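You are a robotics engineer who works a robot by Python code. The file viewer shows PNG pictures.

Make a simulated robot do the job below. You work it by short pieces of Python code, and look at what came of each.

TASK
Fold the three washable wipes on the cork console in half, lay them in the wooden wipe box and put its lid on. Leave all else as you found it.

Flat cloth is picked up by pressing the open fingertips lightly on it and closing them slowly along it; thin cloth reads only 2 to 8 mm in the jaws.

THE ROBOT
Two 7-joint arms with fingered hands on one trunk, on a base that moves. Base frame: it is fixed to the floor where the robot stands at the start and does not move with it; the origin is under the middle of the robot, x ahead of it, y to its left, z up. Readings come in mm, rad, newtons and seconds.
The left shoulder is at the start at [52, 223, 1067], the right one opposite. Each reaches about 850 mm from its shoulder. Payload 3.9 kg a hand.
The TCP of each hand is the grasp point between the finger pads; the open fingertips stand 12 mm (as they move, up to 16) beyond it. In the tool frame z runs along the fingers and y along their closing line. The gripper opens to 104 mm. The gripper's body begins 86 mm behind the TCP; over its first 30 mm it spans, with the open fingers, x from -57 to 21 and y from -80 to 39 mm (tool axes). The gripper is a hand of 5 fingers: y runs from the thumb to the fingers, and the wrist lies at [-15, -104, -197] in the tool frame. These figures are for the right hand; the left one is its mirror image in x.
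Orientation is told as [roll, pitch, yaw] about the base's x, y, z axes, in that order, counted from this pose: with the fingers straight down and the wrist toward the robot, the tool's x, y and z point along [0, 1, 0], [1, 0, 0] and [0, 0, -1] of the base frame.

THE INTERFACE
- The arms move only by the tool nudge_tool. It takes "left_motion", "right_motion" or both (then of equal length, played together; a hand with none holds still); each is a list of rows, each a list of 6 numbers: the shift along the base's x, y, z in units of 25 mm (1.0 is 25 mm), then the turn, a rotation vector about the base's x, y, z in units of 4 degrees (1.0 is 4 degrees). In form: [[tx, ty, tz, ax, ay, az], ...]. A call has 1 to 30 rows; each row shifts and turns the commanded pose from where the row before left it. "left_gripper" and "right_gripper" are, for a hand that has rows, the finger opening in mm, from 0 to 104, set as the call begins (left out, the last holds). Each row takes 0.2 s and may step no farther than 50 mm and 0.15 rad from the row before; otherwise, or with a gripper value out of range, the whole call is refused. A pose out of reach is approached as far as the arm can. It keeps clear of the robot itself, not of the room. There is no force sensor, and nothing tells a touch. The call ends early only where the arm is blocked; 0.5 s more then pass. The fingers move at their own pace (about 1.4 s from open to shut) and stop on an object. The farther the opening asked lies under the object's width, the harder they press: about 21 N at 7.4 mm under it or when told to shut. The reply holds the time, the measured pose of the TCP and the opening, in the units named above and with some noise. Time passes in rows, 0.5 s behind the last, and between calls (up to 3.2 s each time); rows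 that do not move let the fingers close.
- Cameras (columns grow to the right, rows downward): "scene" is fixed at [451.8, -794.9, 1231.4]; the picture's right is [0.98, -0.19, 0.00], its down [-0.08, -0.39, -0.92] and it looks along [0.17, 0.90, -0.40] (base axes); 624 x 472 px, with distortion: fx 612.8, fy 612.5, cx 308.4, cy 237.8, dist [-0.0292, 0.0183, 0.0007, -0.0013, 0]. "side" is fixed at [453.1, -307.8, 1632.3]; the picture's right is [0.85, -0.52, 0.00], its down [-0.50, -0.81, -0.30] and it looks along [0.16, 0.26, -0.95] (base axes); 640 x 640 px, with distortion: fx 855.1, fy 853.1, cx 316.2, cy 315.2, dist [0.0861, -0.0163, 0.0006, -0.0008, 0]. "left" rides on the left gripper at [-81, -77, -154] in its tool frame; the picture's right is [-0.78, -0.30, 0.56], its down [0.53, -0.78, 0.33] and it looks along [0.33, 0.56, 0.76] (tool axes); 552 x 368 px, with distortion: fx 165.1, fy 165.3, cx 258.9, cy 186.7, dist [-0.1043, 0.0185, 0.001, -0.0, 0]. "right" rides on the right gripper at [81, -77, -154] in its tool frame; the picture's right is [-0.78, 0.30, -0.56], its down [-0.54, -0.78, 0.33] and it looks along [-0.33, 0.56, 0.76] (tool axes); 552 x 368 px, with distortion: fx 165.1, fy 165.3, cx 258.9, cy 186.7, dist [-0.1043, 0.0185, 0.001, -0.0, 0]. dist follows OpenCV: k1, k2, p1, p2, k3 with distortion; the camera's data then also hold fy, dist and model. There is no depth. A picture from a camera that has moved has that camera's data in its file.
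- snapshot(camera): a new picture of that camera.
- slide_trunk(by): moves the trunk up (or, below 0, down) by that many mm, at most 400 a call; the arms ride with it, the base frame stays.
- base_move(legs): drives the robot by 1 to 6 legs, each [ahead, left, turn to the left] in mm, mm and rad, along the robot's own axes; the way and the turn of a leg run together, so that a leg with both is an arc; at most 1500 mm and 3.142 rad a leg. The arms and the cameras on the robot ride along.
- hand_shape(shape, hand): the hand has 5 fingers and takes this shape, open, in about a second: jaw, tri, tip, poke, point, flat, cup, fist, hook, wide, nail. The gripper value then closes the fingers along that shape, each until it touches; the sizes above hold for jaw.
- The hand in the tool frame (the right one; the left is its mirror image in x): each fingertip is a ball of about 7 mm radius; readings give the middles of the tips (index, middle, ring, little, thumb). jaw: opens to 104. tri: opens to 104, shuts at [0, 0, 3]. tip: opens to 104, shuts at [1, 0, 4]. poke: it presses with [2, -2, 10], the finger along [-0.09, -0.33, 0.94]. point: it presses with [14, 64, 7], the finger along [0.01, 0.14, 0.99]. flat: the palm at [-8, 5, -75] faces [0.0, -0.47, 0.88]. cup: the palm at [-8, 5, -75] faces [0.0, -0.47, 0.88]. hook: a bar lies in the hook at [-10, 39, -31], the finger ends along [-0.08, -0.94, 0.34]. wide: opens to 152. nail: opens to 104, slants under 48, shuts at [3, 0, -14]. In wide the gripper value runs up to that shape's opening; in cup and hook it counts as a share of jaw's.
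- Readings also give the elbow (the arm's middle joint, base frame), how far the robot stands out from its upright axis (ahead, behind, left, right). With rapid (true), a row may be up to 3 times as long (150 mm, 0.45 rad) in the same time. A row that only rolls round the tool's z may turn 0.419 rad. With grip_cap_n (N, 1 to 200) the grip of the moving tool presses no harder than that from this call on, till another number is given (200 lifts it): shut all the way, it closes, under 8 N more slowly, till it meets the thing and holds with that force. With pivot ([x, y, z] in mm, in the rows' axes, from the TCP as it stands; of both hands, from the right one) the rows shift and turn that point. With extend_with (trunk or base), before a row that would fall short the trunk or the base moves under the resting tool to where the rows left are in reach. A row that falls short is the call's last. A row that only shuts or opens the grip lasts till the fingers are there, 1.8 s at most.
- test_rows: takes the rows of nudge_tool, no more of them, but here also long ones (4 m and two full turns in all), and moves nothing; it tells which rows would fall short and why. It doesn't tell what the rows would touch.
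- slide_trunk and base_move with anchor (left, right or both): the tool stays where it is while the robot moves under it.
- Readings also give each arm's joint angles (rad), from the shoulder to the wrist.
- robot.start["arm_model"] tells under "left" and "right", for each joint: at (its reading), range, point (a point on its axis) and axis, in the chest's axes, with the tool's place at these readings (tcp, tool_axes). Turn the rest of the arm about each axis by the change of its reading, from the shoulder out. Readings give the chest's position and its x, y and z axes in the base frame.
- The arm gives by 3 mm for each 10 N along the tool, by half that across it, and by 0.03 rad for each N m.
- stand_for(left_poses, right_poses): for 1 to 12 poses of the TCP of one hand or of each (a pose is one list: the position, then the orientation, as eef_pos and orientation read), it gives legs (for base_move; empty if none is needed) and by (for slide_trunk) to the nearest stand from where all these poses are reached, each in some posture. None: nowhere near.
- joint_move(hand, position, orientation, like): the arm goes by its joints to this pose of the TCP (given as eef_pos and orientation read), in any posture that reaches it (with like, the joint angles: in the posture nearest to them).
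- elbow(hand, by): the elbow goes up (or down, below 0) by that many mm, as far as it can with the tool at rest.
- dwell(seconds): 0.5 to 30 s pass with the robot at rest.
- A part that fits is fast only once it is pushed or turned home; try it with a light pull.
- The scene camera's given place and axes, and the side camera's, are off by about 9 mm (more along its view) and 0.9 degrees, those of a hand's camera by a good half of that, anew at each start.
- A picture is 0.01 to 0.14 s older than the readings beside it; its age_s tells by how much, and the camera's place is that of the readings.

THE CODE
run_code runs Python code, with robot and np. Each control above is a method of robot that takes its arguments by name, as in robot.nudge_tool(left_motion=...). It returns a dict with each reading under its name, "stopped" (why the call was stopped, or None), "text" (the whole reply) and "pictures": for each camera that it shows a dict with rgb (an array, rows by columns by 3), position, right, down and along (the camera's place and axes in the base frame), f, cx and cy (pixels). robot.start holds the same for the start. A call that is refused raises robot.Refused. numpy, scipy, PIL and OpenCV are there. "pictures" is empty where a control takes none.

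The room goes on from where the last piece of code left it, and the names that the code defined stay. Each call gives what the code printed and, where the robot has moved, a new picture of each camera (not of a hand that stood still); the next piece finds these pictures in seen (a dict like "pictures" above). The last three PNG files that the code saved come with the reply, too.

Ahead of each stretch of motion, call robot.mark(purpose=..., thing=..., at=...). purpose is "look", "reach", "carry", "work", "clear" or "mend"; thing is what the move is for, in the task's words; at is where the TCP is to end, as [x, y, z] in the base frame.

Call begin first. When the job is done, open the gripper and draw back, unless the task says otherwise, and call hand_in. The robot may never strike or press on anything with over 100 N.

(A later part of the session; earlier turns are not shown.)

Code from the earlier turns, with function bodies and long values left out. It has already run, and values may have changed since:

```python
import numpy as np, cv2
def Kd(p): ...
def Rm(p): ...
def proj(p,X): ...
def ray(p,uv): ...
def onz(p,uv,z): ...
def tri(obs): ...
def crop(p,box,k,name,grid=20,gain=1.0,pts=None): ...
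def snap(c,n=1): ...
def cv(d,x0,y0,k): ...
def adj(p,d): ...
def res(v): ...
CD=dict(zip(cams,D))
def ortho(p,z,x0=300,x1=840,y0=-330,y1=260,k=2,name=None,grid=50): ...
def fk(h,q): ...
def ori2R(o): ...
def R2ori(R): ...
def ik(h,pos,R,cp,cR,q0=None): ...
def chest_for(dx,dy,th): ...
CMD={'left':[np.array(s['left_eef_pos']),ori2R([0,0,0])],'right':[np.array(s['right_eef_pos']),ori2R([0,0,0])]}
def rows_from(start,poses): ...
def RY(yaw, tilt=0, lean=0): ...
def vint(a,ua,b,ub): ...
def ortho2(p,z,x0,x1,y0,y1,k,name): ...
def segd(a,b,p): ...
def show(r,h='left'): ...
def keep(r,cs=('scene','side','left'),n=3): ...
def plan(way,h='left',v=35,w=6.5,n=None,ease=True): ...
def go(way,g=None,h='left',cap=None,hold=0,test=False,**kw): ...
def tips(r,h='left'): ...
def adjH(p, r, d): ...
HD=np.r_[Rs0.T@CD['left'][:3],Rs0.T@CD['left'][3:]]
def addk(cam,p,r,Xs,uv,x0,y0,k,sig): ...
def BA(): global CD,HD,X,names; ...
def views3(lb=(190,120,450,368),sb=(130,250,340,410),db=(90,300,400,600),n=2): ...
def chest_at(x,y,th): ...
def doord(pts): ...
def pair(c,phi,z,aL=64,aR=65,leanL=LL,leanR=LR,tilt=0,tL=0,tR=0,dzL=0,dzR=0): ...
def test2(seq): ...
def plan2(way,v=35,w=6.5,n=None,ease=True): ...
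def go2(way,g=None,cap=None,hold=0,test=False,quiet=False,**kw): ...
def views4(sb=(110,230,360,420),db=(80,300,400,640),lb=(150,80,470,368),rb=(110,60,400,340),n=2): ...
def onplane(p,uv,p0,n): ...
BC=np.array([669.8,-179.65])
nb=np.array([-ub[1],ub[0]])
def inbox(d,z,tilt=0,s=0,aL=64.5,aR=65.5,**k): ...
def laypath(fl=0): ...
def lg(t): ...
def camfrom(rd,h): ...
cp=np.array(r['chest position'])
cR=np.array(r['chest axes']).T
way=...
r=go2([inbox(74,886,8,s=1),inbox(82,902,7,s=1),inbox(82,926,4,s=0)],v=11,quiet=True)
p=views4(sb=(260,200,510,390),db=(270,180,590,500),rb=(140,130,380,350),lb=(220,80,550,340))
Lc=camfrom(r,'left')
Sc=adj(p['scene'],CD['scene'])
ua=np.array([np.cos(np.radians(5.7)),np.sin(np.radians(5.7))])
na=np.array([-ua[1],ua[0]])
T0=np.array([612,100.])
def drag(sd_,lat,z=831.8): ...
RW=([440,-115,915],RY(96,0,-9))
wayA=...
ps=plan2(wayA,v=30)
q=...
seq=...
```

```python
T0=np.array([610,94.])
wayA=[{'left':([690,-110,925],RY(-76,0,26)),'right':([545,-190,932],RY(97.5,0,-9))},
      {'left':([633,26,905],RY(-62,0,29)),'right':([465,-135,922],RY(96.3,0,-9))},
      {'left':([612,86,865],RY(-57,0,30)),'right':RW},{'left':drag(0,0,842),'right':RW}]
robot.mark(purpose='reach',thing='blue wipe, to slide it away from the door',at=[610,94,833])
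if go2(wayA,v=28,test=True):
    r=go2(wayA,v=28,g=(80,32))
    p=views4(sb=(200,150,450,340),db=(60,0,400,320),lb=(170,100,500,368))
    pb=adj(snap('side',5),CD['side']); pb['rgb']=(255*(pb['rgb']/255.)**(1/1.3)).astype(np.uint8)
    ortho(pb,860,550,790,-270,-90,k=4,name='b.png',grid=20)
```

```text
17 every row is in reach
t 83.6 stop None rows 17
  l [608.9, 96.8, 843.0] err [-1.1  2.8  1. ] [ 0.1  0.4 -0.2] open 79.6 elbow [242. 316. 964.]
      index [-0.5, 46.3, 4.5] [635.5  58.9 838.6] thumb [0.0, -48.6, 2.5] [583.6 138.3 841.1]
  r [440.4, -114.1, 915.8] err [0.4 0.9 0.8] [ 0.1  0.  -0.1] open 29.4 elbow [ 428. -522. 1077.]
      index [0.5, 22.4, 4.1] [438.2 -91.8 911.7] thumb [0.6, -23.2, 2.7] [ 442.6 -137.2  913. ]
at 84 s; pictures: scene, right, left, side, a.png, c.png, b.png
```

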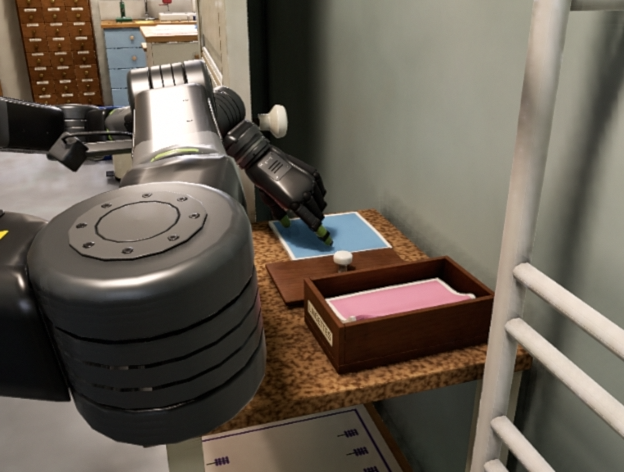

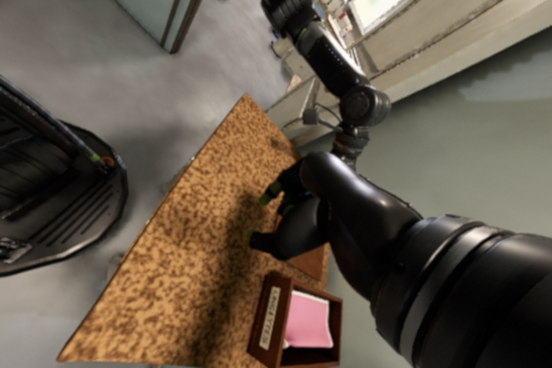

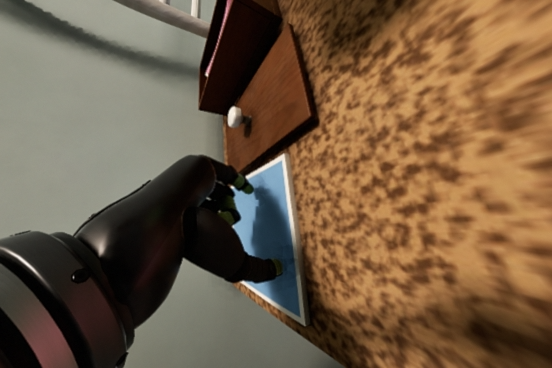

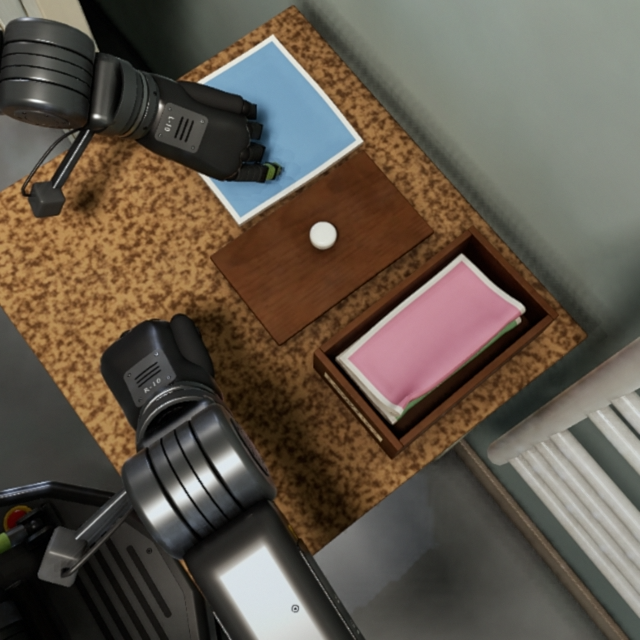

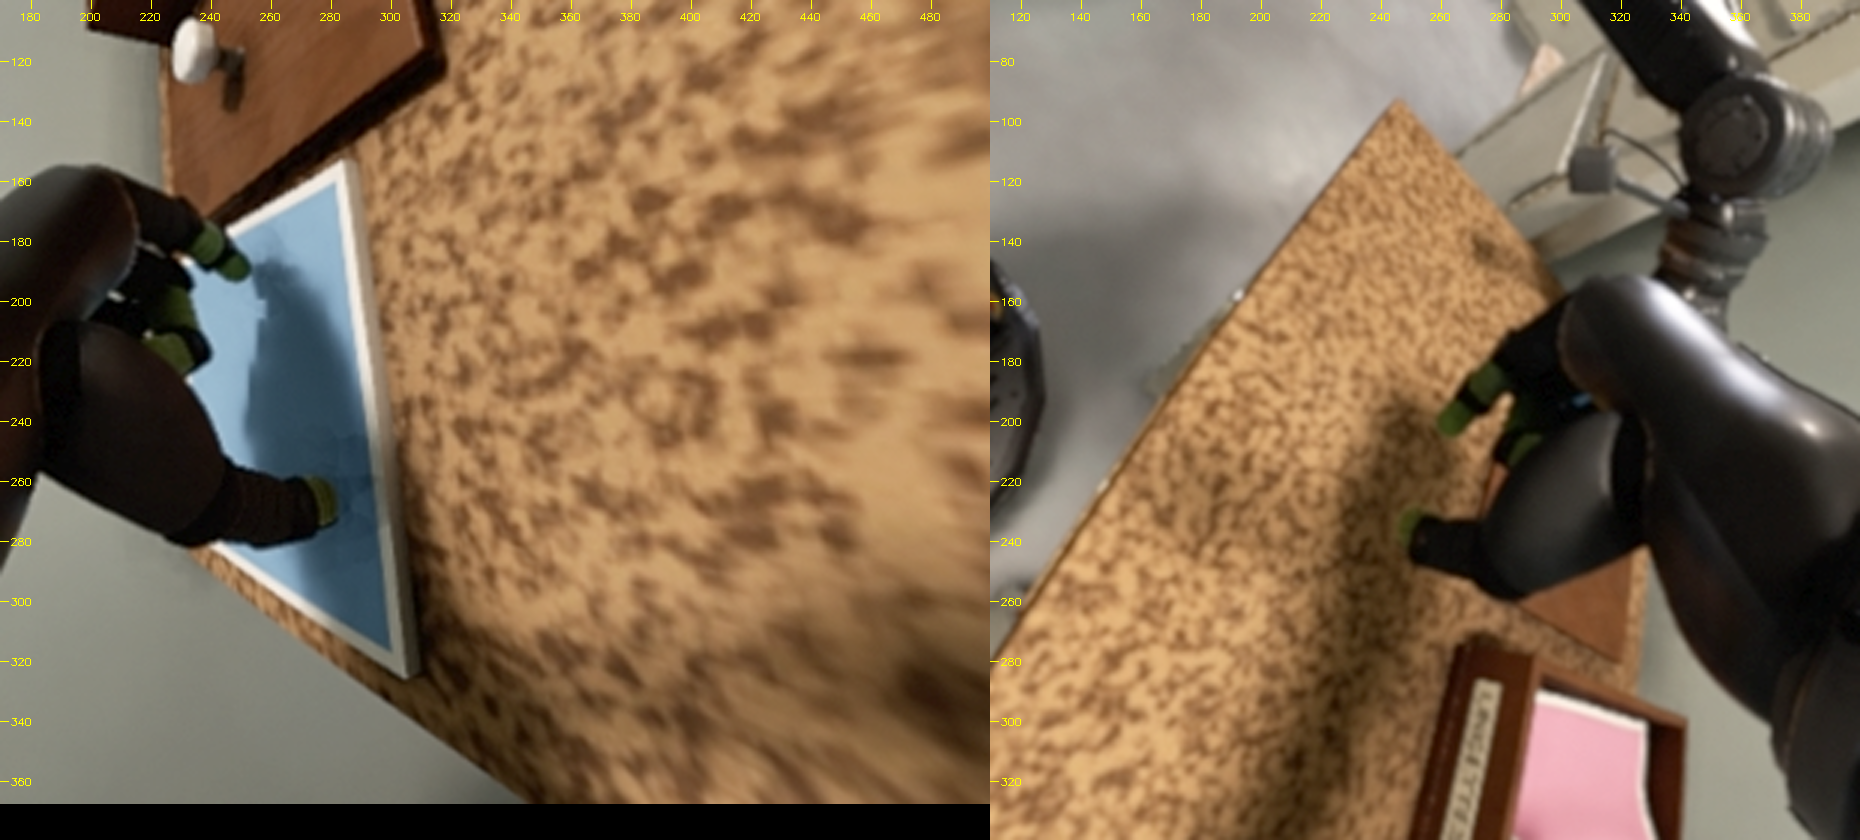

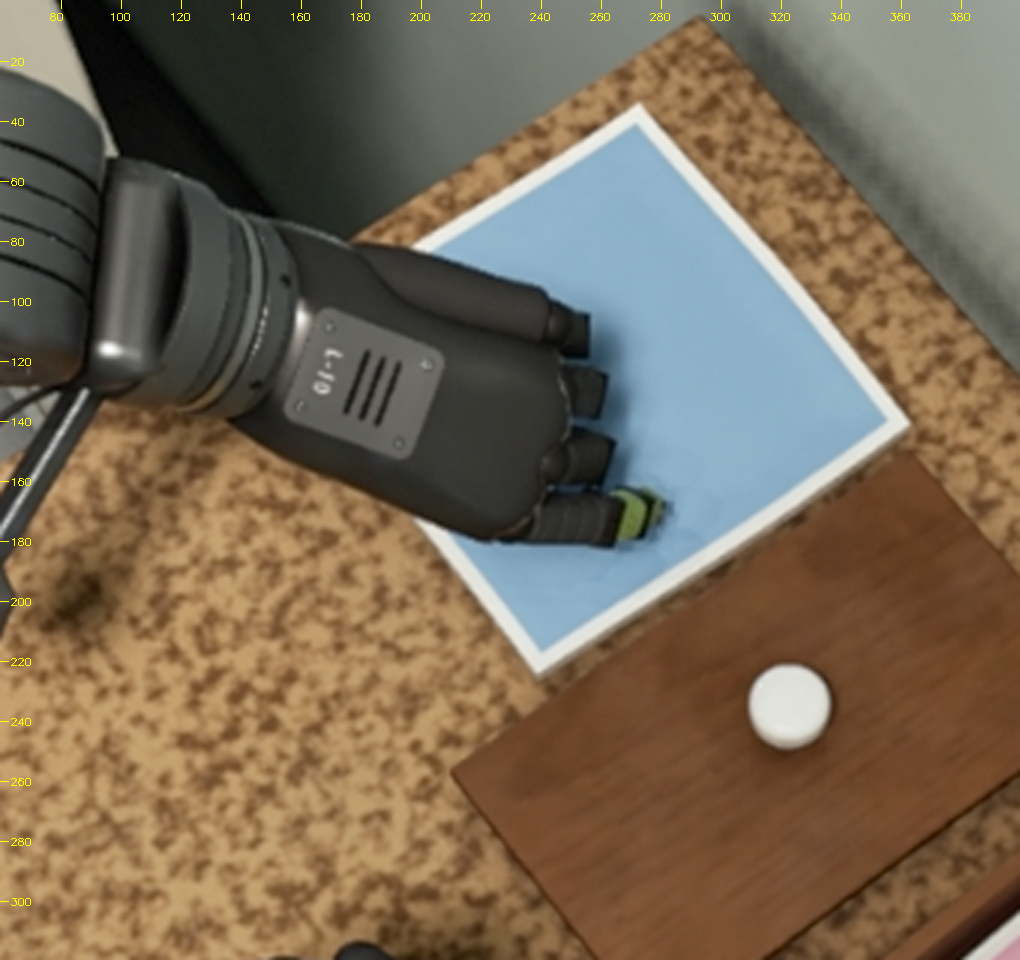

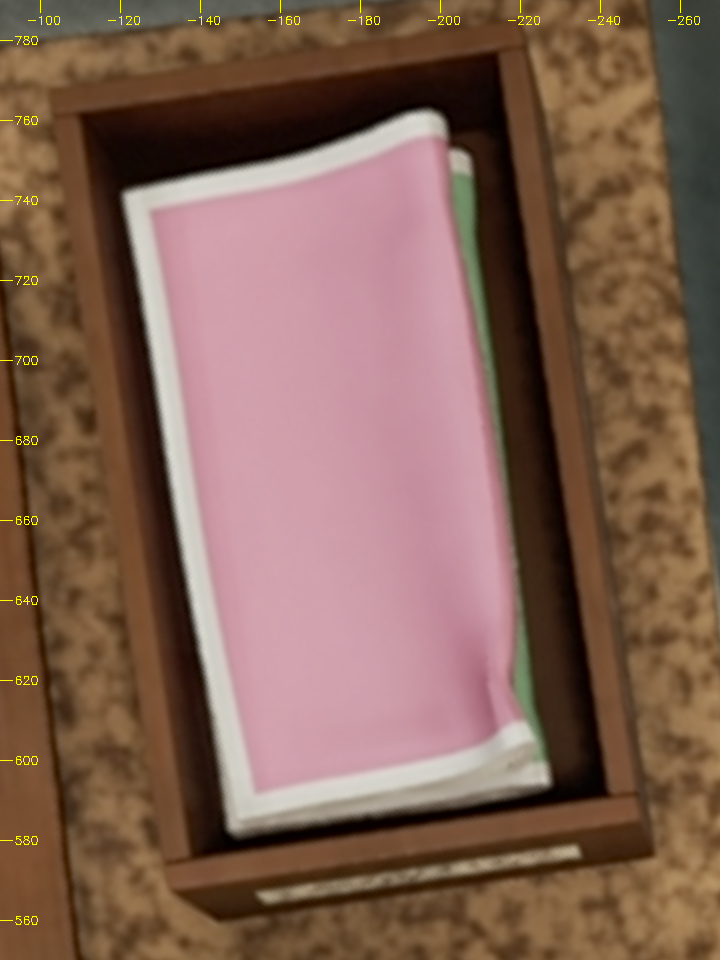

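```python
def drag(sd_,lat,z=831.2): 
    return ([*(T0-ua*sd_-na*lat),z],RY(-57,1.2,30-28*sd_/212))
r=go([drag(0,0)],n=4)
robot.mark(purpose='work',thing='slide the blue wipe to where both hands reach it',at=[400,58,833])
r=go([drag(80,2)],v=16)
p=views4(sb=(150,150,400,340),db=(40,20,400,340),lb=(170,100,500,368))
```

```text
t 84.8 stop None pos [609.1, 95.2, 833.7] ori [ 30.1  -0.9 -57.3] open 82.9 elbow [237.7, 312.3, 960.9]
   tips [[-0.5, 46.3, 4.5], [9.5, -3.8, -47.3], [25.0, -7.0, -56.5], [37.3, -8.7, -62.4], [0.8, -48.4, 3.1]] q [1.037, 1.012, -0.883, 1.909, 1.028, -0.974, -0.424]
   err [-0.9  1.2  2.5] [ 0.36  0.07 -0.29]
t 86.8 stop None pos [530.2, 87.1, 832.3] ori [ 19.4  -1.  -57.1] open 63.0 elbow [195.9, 337.4, 986.6]
   tips [[-0.2, 38.9, 4.4], [9.4, -4.2, -48.6], [25.4, -6.1, -56.7], [36.6, -8.2, -63.1], [2.3, -36.9, 2.9]] q [0.997, 1.176, -0.867, 2.098, 1.22, -0.997, -0.318]
   err [-0.4  3.   1.1] [ 0.15  0.18 -0.07]
at 87 s; pictures: scene, left, side, a.png, b.png, c.png
```

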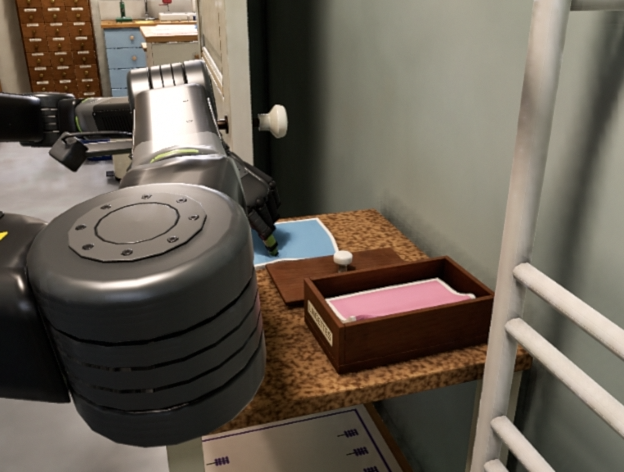

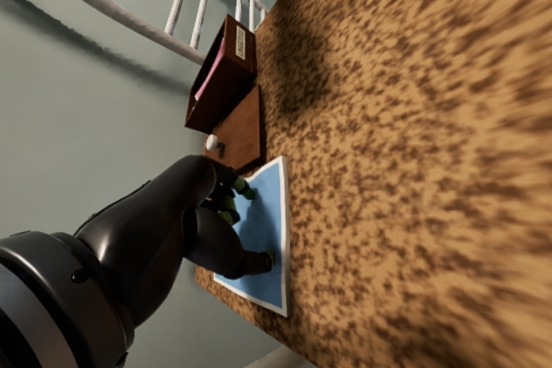

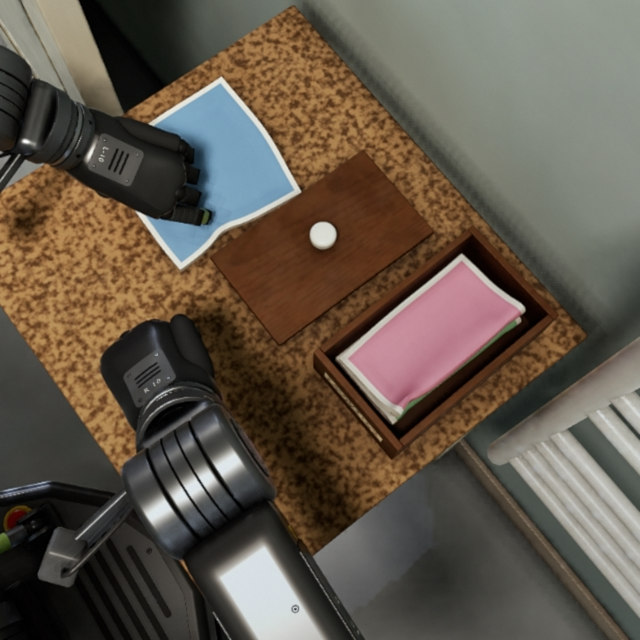

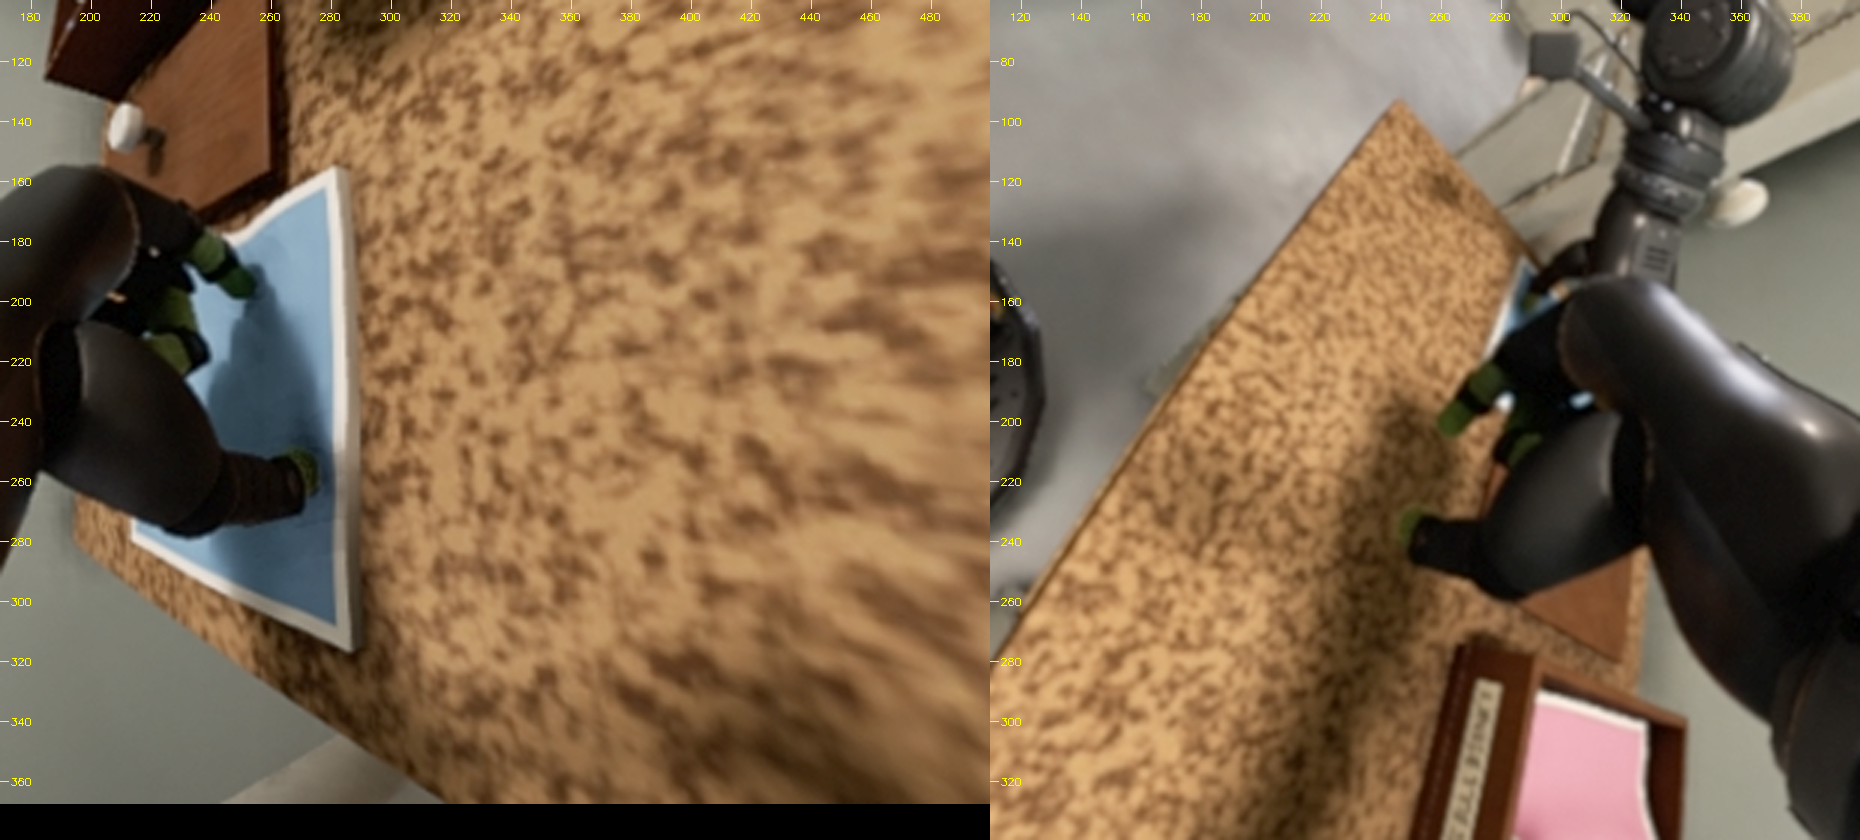

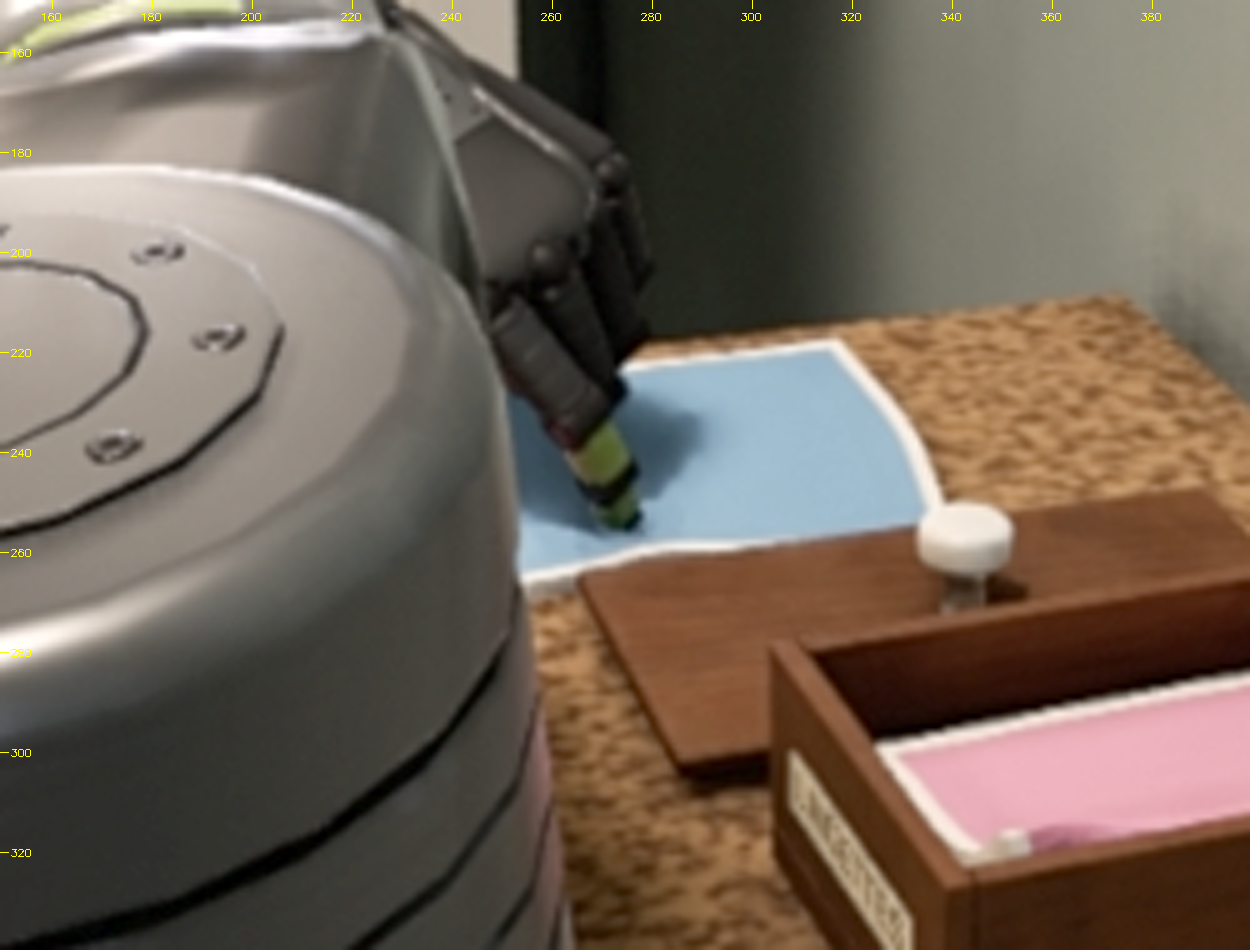

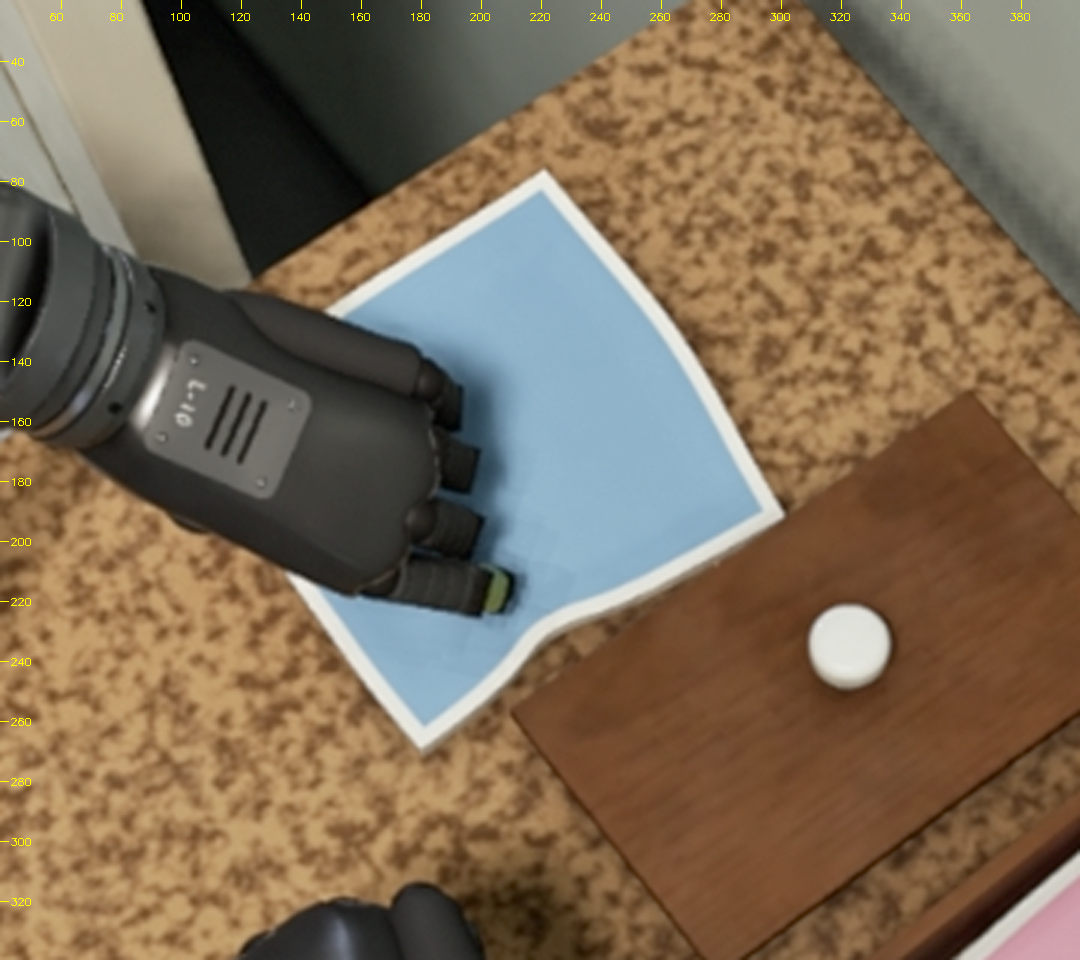

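```python
Sd=adj(p['side'],CD['side'])
print(onz(Sd,[[300.5,191],[180,268],[221,75.5]],828).round(1), 'lid',onz(Sd,[[210,256.5],[362,150]],834).round(1))
r=go([drag(150,1),drag(196,2)],v=16,g=86)
p=views4(sb=(110,150,360,340),db=(0,60,340,400),lb=(170,100,500,368))
```

```text
[[649.7  28.8 828. ]
 [503.   17.7 828. ]
 [646.1 188.3 828. ]] lid [[534.   10.9 834. ]
 [727.1  33.6 834. ]]
t 89.3 stop None pos [415.0, 74.3, 832.1] ori [  4.2  -1.  -57.2] open 80.4 elbow [127.1, 364.3, 1036.3]
   tips [[-0.3, 46.0, 4.3], [8.6, -3.7, -50.4], [24.9, -7.5, -59.3], [36.2, -8.0, -64.9], [4.1, -43.5, 2.6]] q [0.878, 1.454, -0.827, 2.318, 1.539, -0.902, -0.279]
   err [-0.2  1.8  0.9] [ 0.26  0.02 -0.24]
at 89 s; pictures: scene, left, side, a.png, b.png, c.png
```

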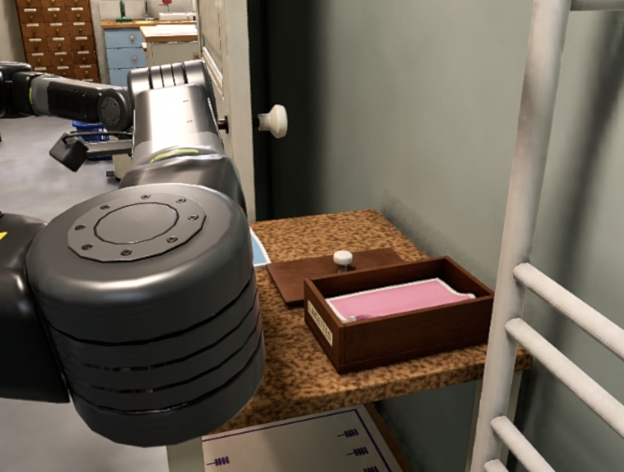

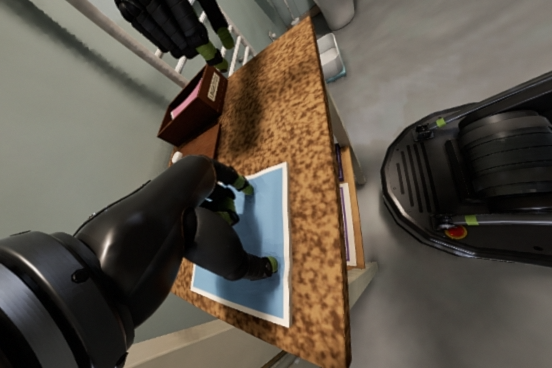

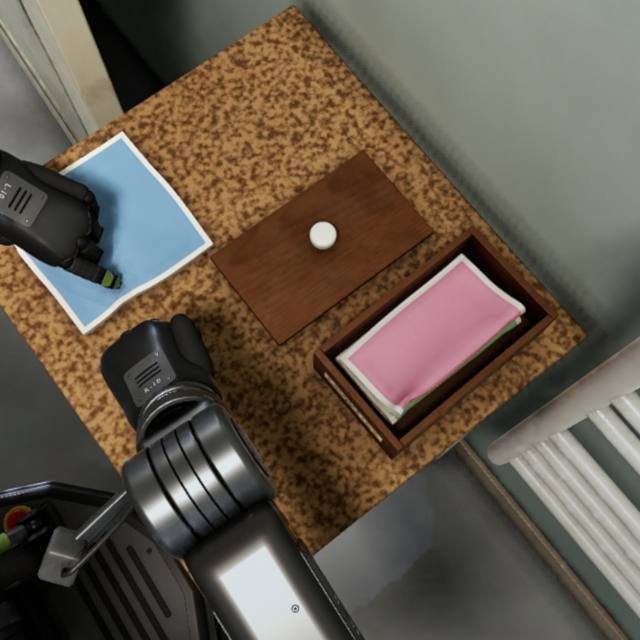

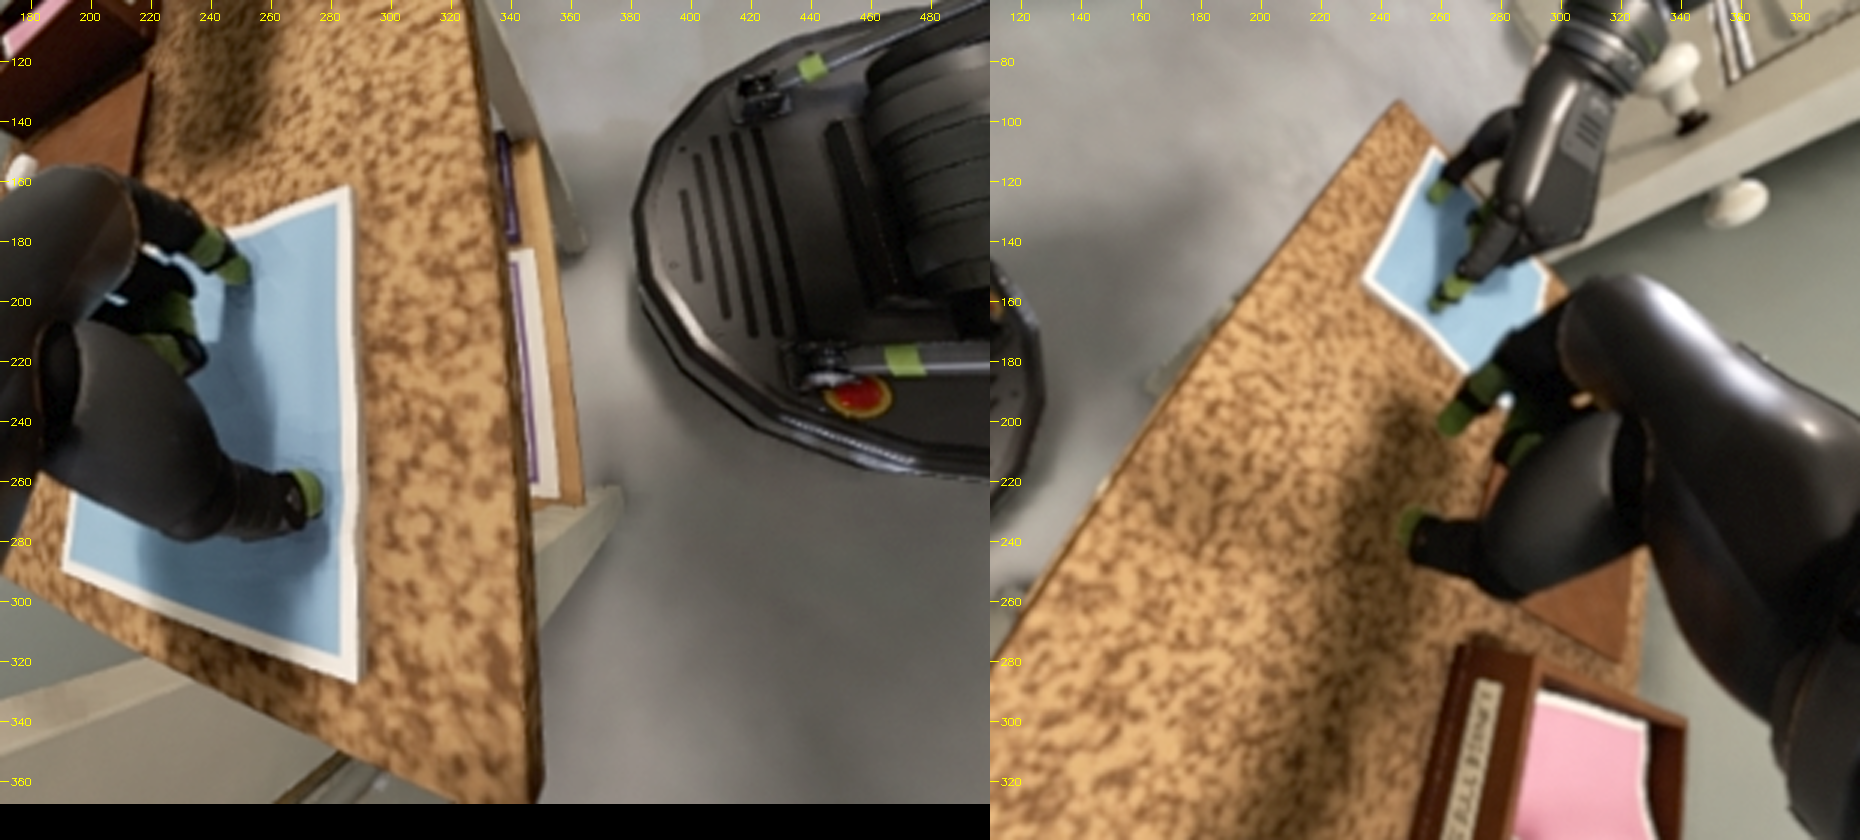

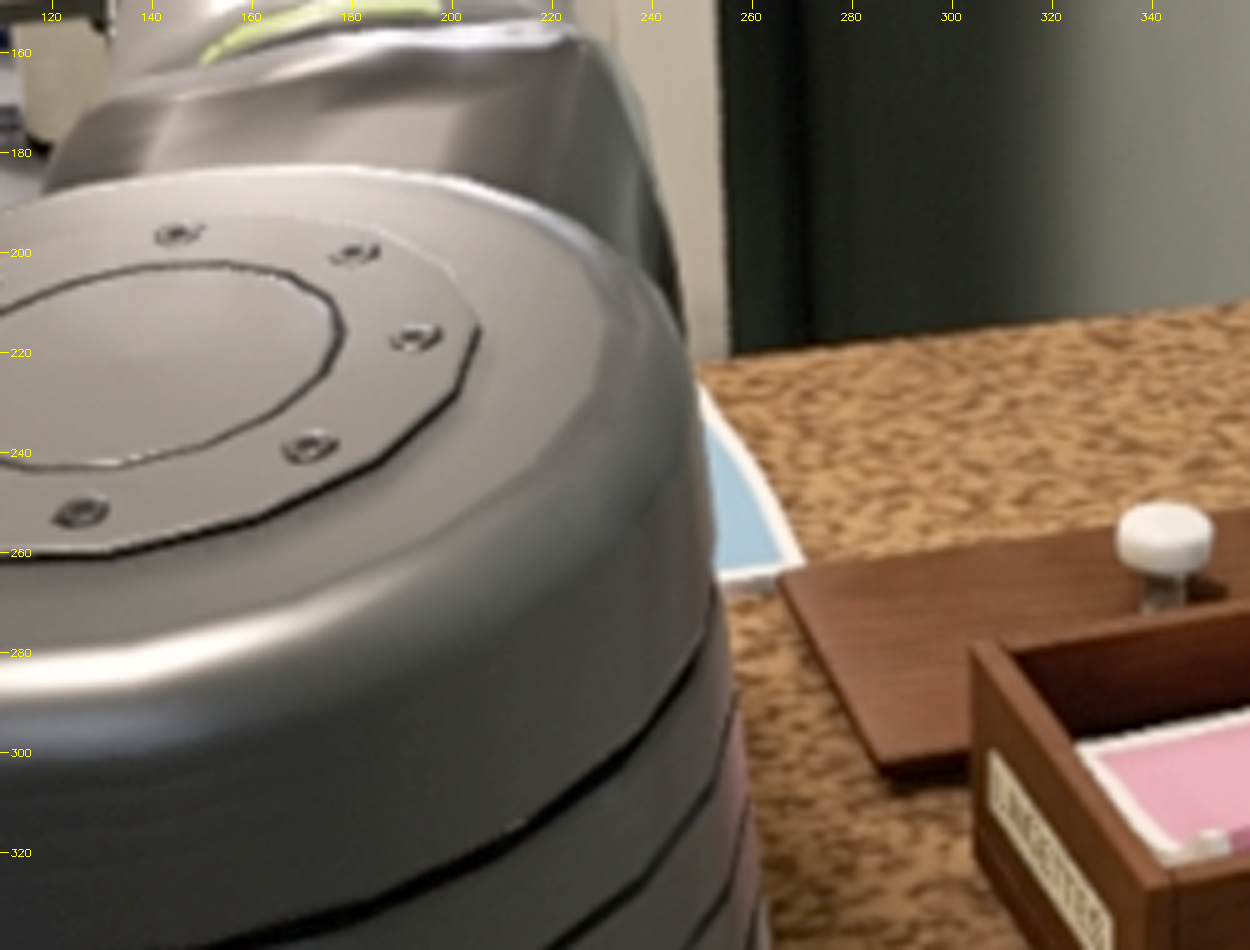

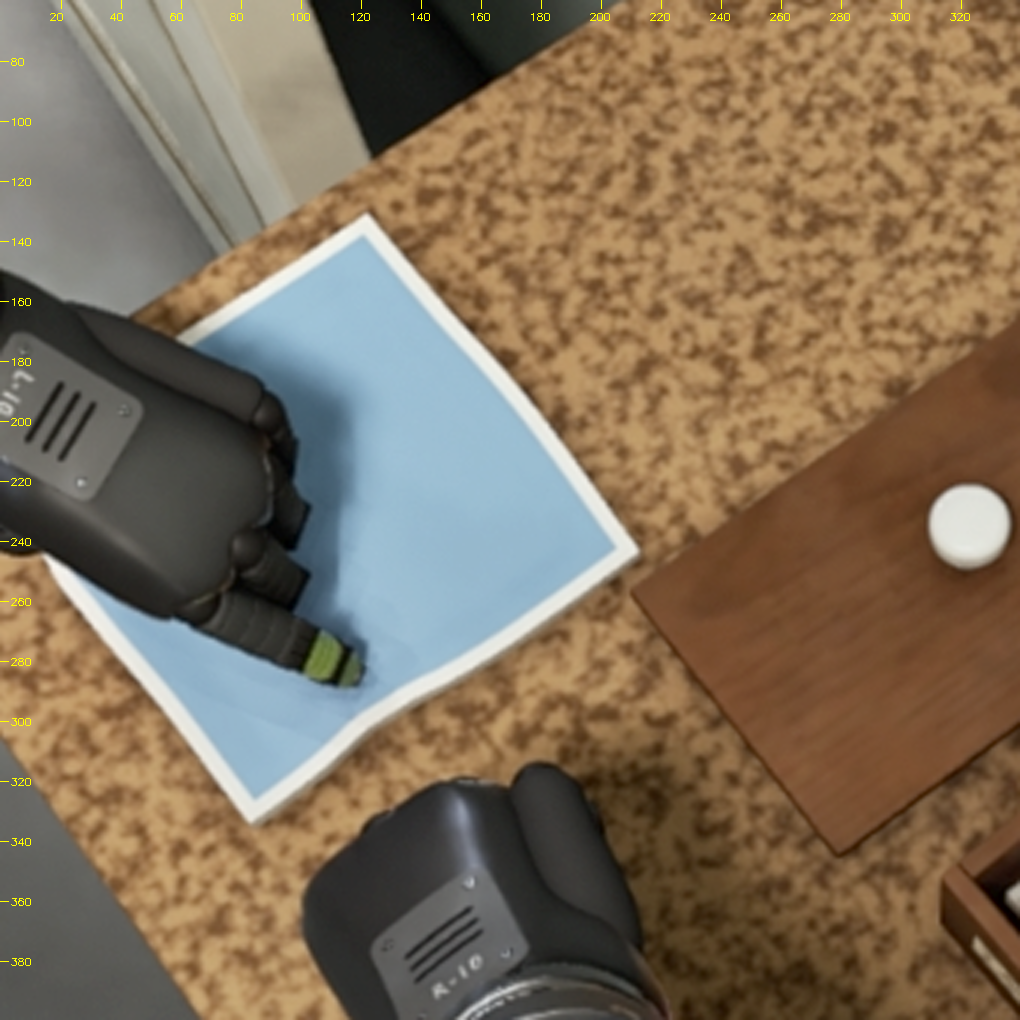

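```python
r=go([drag(208,8),drag(218,22)],v=12,g=90)
pk={c:snap(c,4) for c in ('side','left')}
ortho(adj(pk['side'],CD['side']),828,320,560,-40,200,k=4,name='a.png',grid=20)
ortho(adjH(pk['left'],r,HD),828,320,560,-40,200,k=4,name='b.png',grid=20);
```

```text
t 90.7 stop None pos [393.9, 52.1, 835.2] ori [  1.4  -0.9 -57.3] open 91.3 elbow [129.9, 361.5, 1033.1]
   tips [[1.4, 44.5, 5.4], [8.6, -3.7, -50.4], [24.9, -7.5, -59.3], [36.2, -8.0, -64.9], [0.6, -47.4, 4.5]] q [0.873, 1.44, -0.827, 2.382, 1.522, -0.92, -0.185]
   err [-1.4  1.6  4. ] [ 0.36 -0.04 -0.29]
at 91 s; pictures: scene, left, side, a.png, b.png
```

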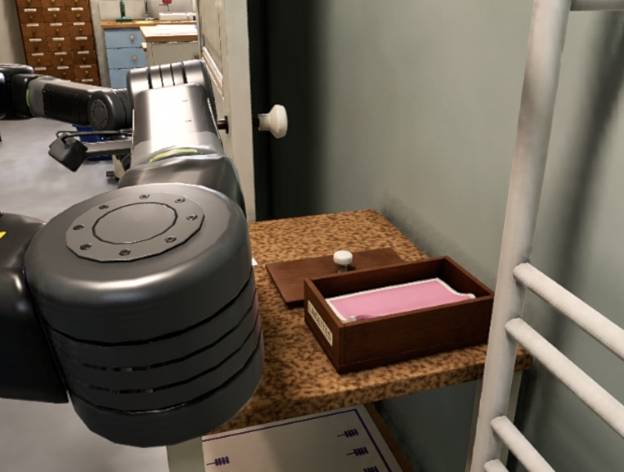

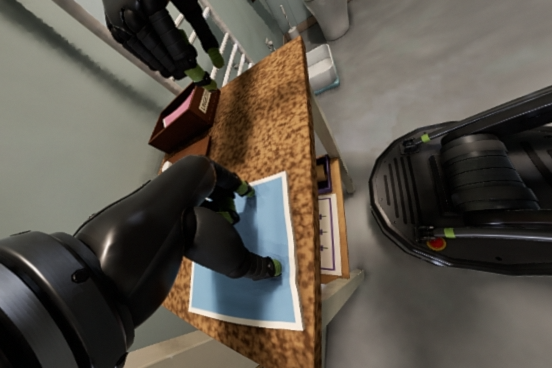

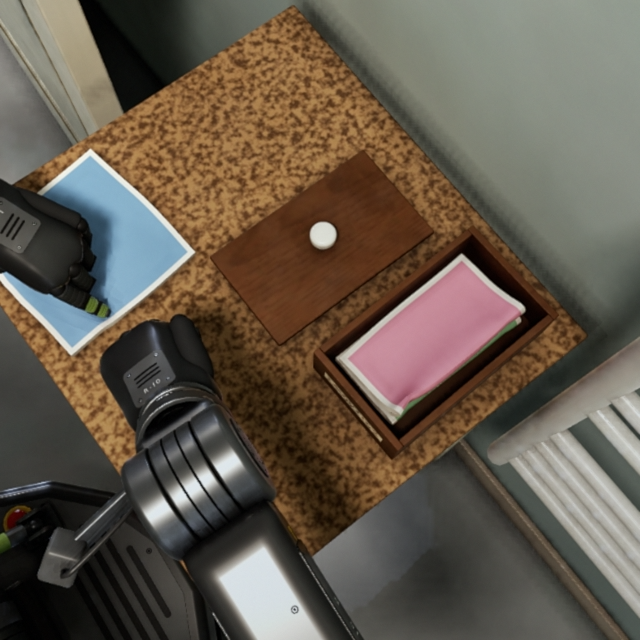

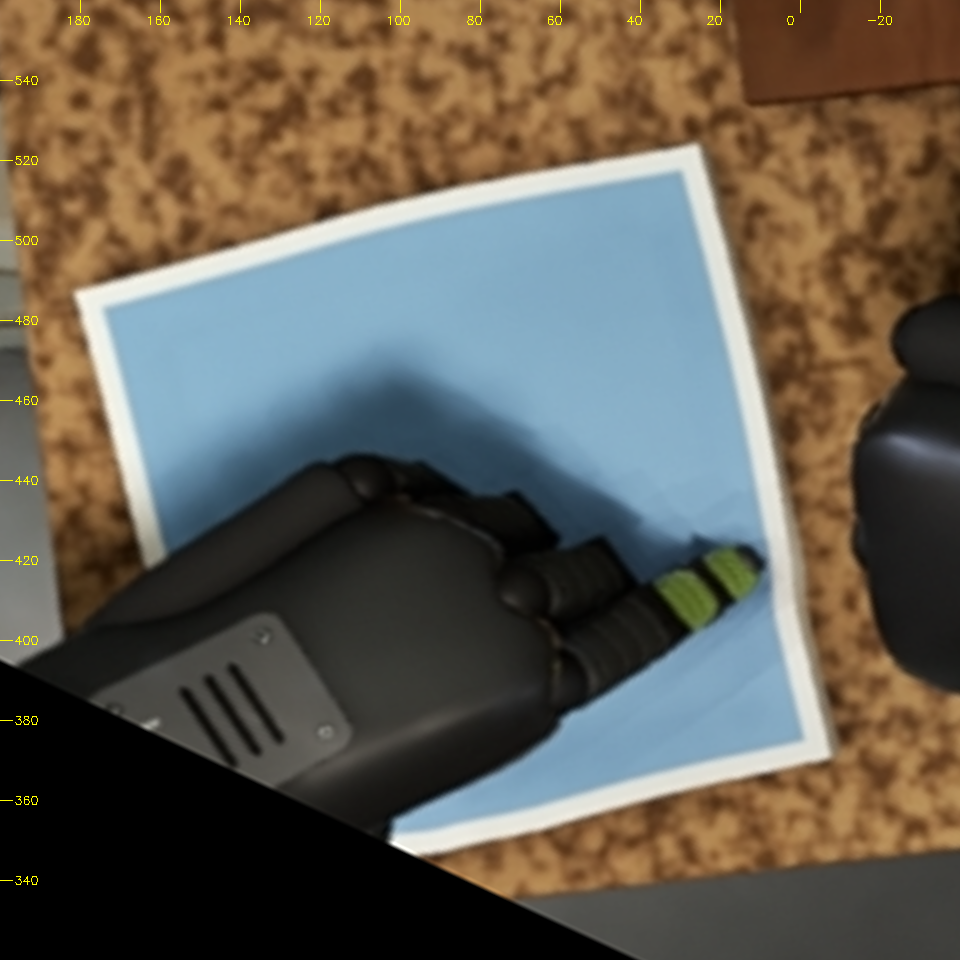

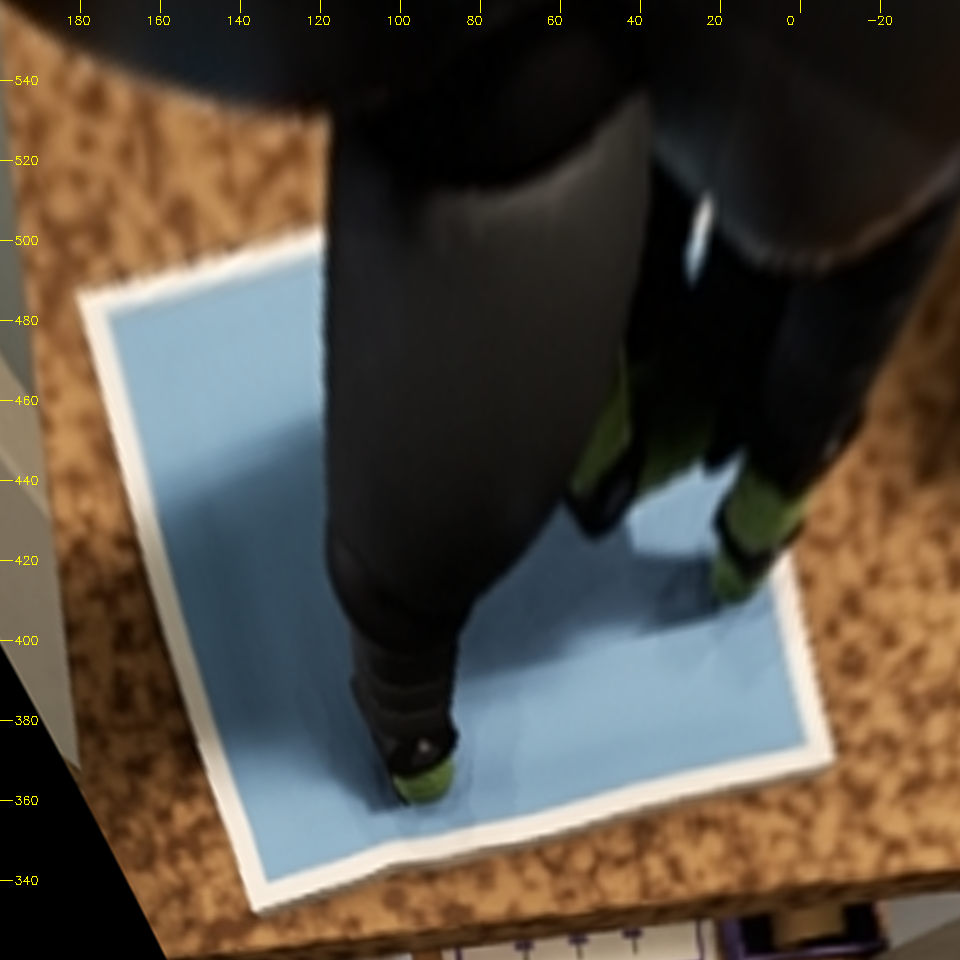

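```python
BL2=(428.5,83.5); BH=14.3
robot.mark(purpose='reach',thing='blue wipe, both ends of its centre line',at=[490.5,99,834])
hv=pair(BL2,BH,850)
way=[{'left':(CMD['left'][0]+[2,1,18],CMD['left'][1]),'right':RW},
     {'left':([445,82,868],RY(-67,0.5,14)),'right':([418,-80,908],RY(98,0,-9))},
     {'left':(hv['left'][0]+[0,0,16],hv['left'][1]),'right':([378,20,880],RY(102.5,0,-9))},hv]
if go2(way,v=24,w=5,test=True):
    r=go2(way,v=24,w=5,g=(32,None))
    pk={c:snap(c,4) for c in ('side','left','right')}
    i1=ortho(adj(pk['side'],CD['side']),828,310,550,-40,200,k=4,name='a.png',grid=20)
    i2=ortho(adjH(pk['left'],r,HD),828,310,550,-40,200,k=4,name='b.png',grid=20)
    q=camfrom(r,'right'); q['rgb']=pk['right']['rgb']; i3=ortho(q,828,310,550,-40,200,k=4,name='c.png',grid=20)
```

```text
15 every row is in reach
t 95.0 stop None rows 15
  l [489.5, 100.8, 851.0] err [-1.   1.5  1. ] [0.2 0.2 0.1] open 34.6 elbow [ 153.  356. 1013.]
      index [-1.4, 23.1, 4.3] [495.8  78.6 846.4] thumb [-0.3, -24.5, 3.6] [484.6 124.8 847.7]
  r [365.2, 67.9, 850.2] err [-0.3  0.5  0.2] [ 0.1  0.1 -0.1] open 29.4 elbow [ 441. -337. 1050.]
      index [0.5, 22.4, 4.1] [359.8  89.7 846.1] thumb [0.6, -23.2, 2.7] [370.7  45.4 847.4]
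at 95 s; pictures: scene, right, left, side, a.png, b.png, c.png
```

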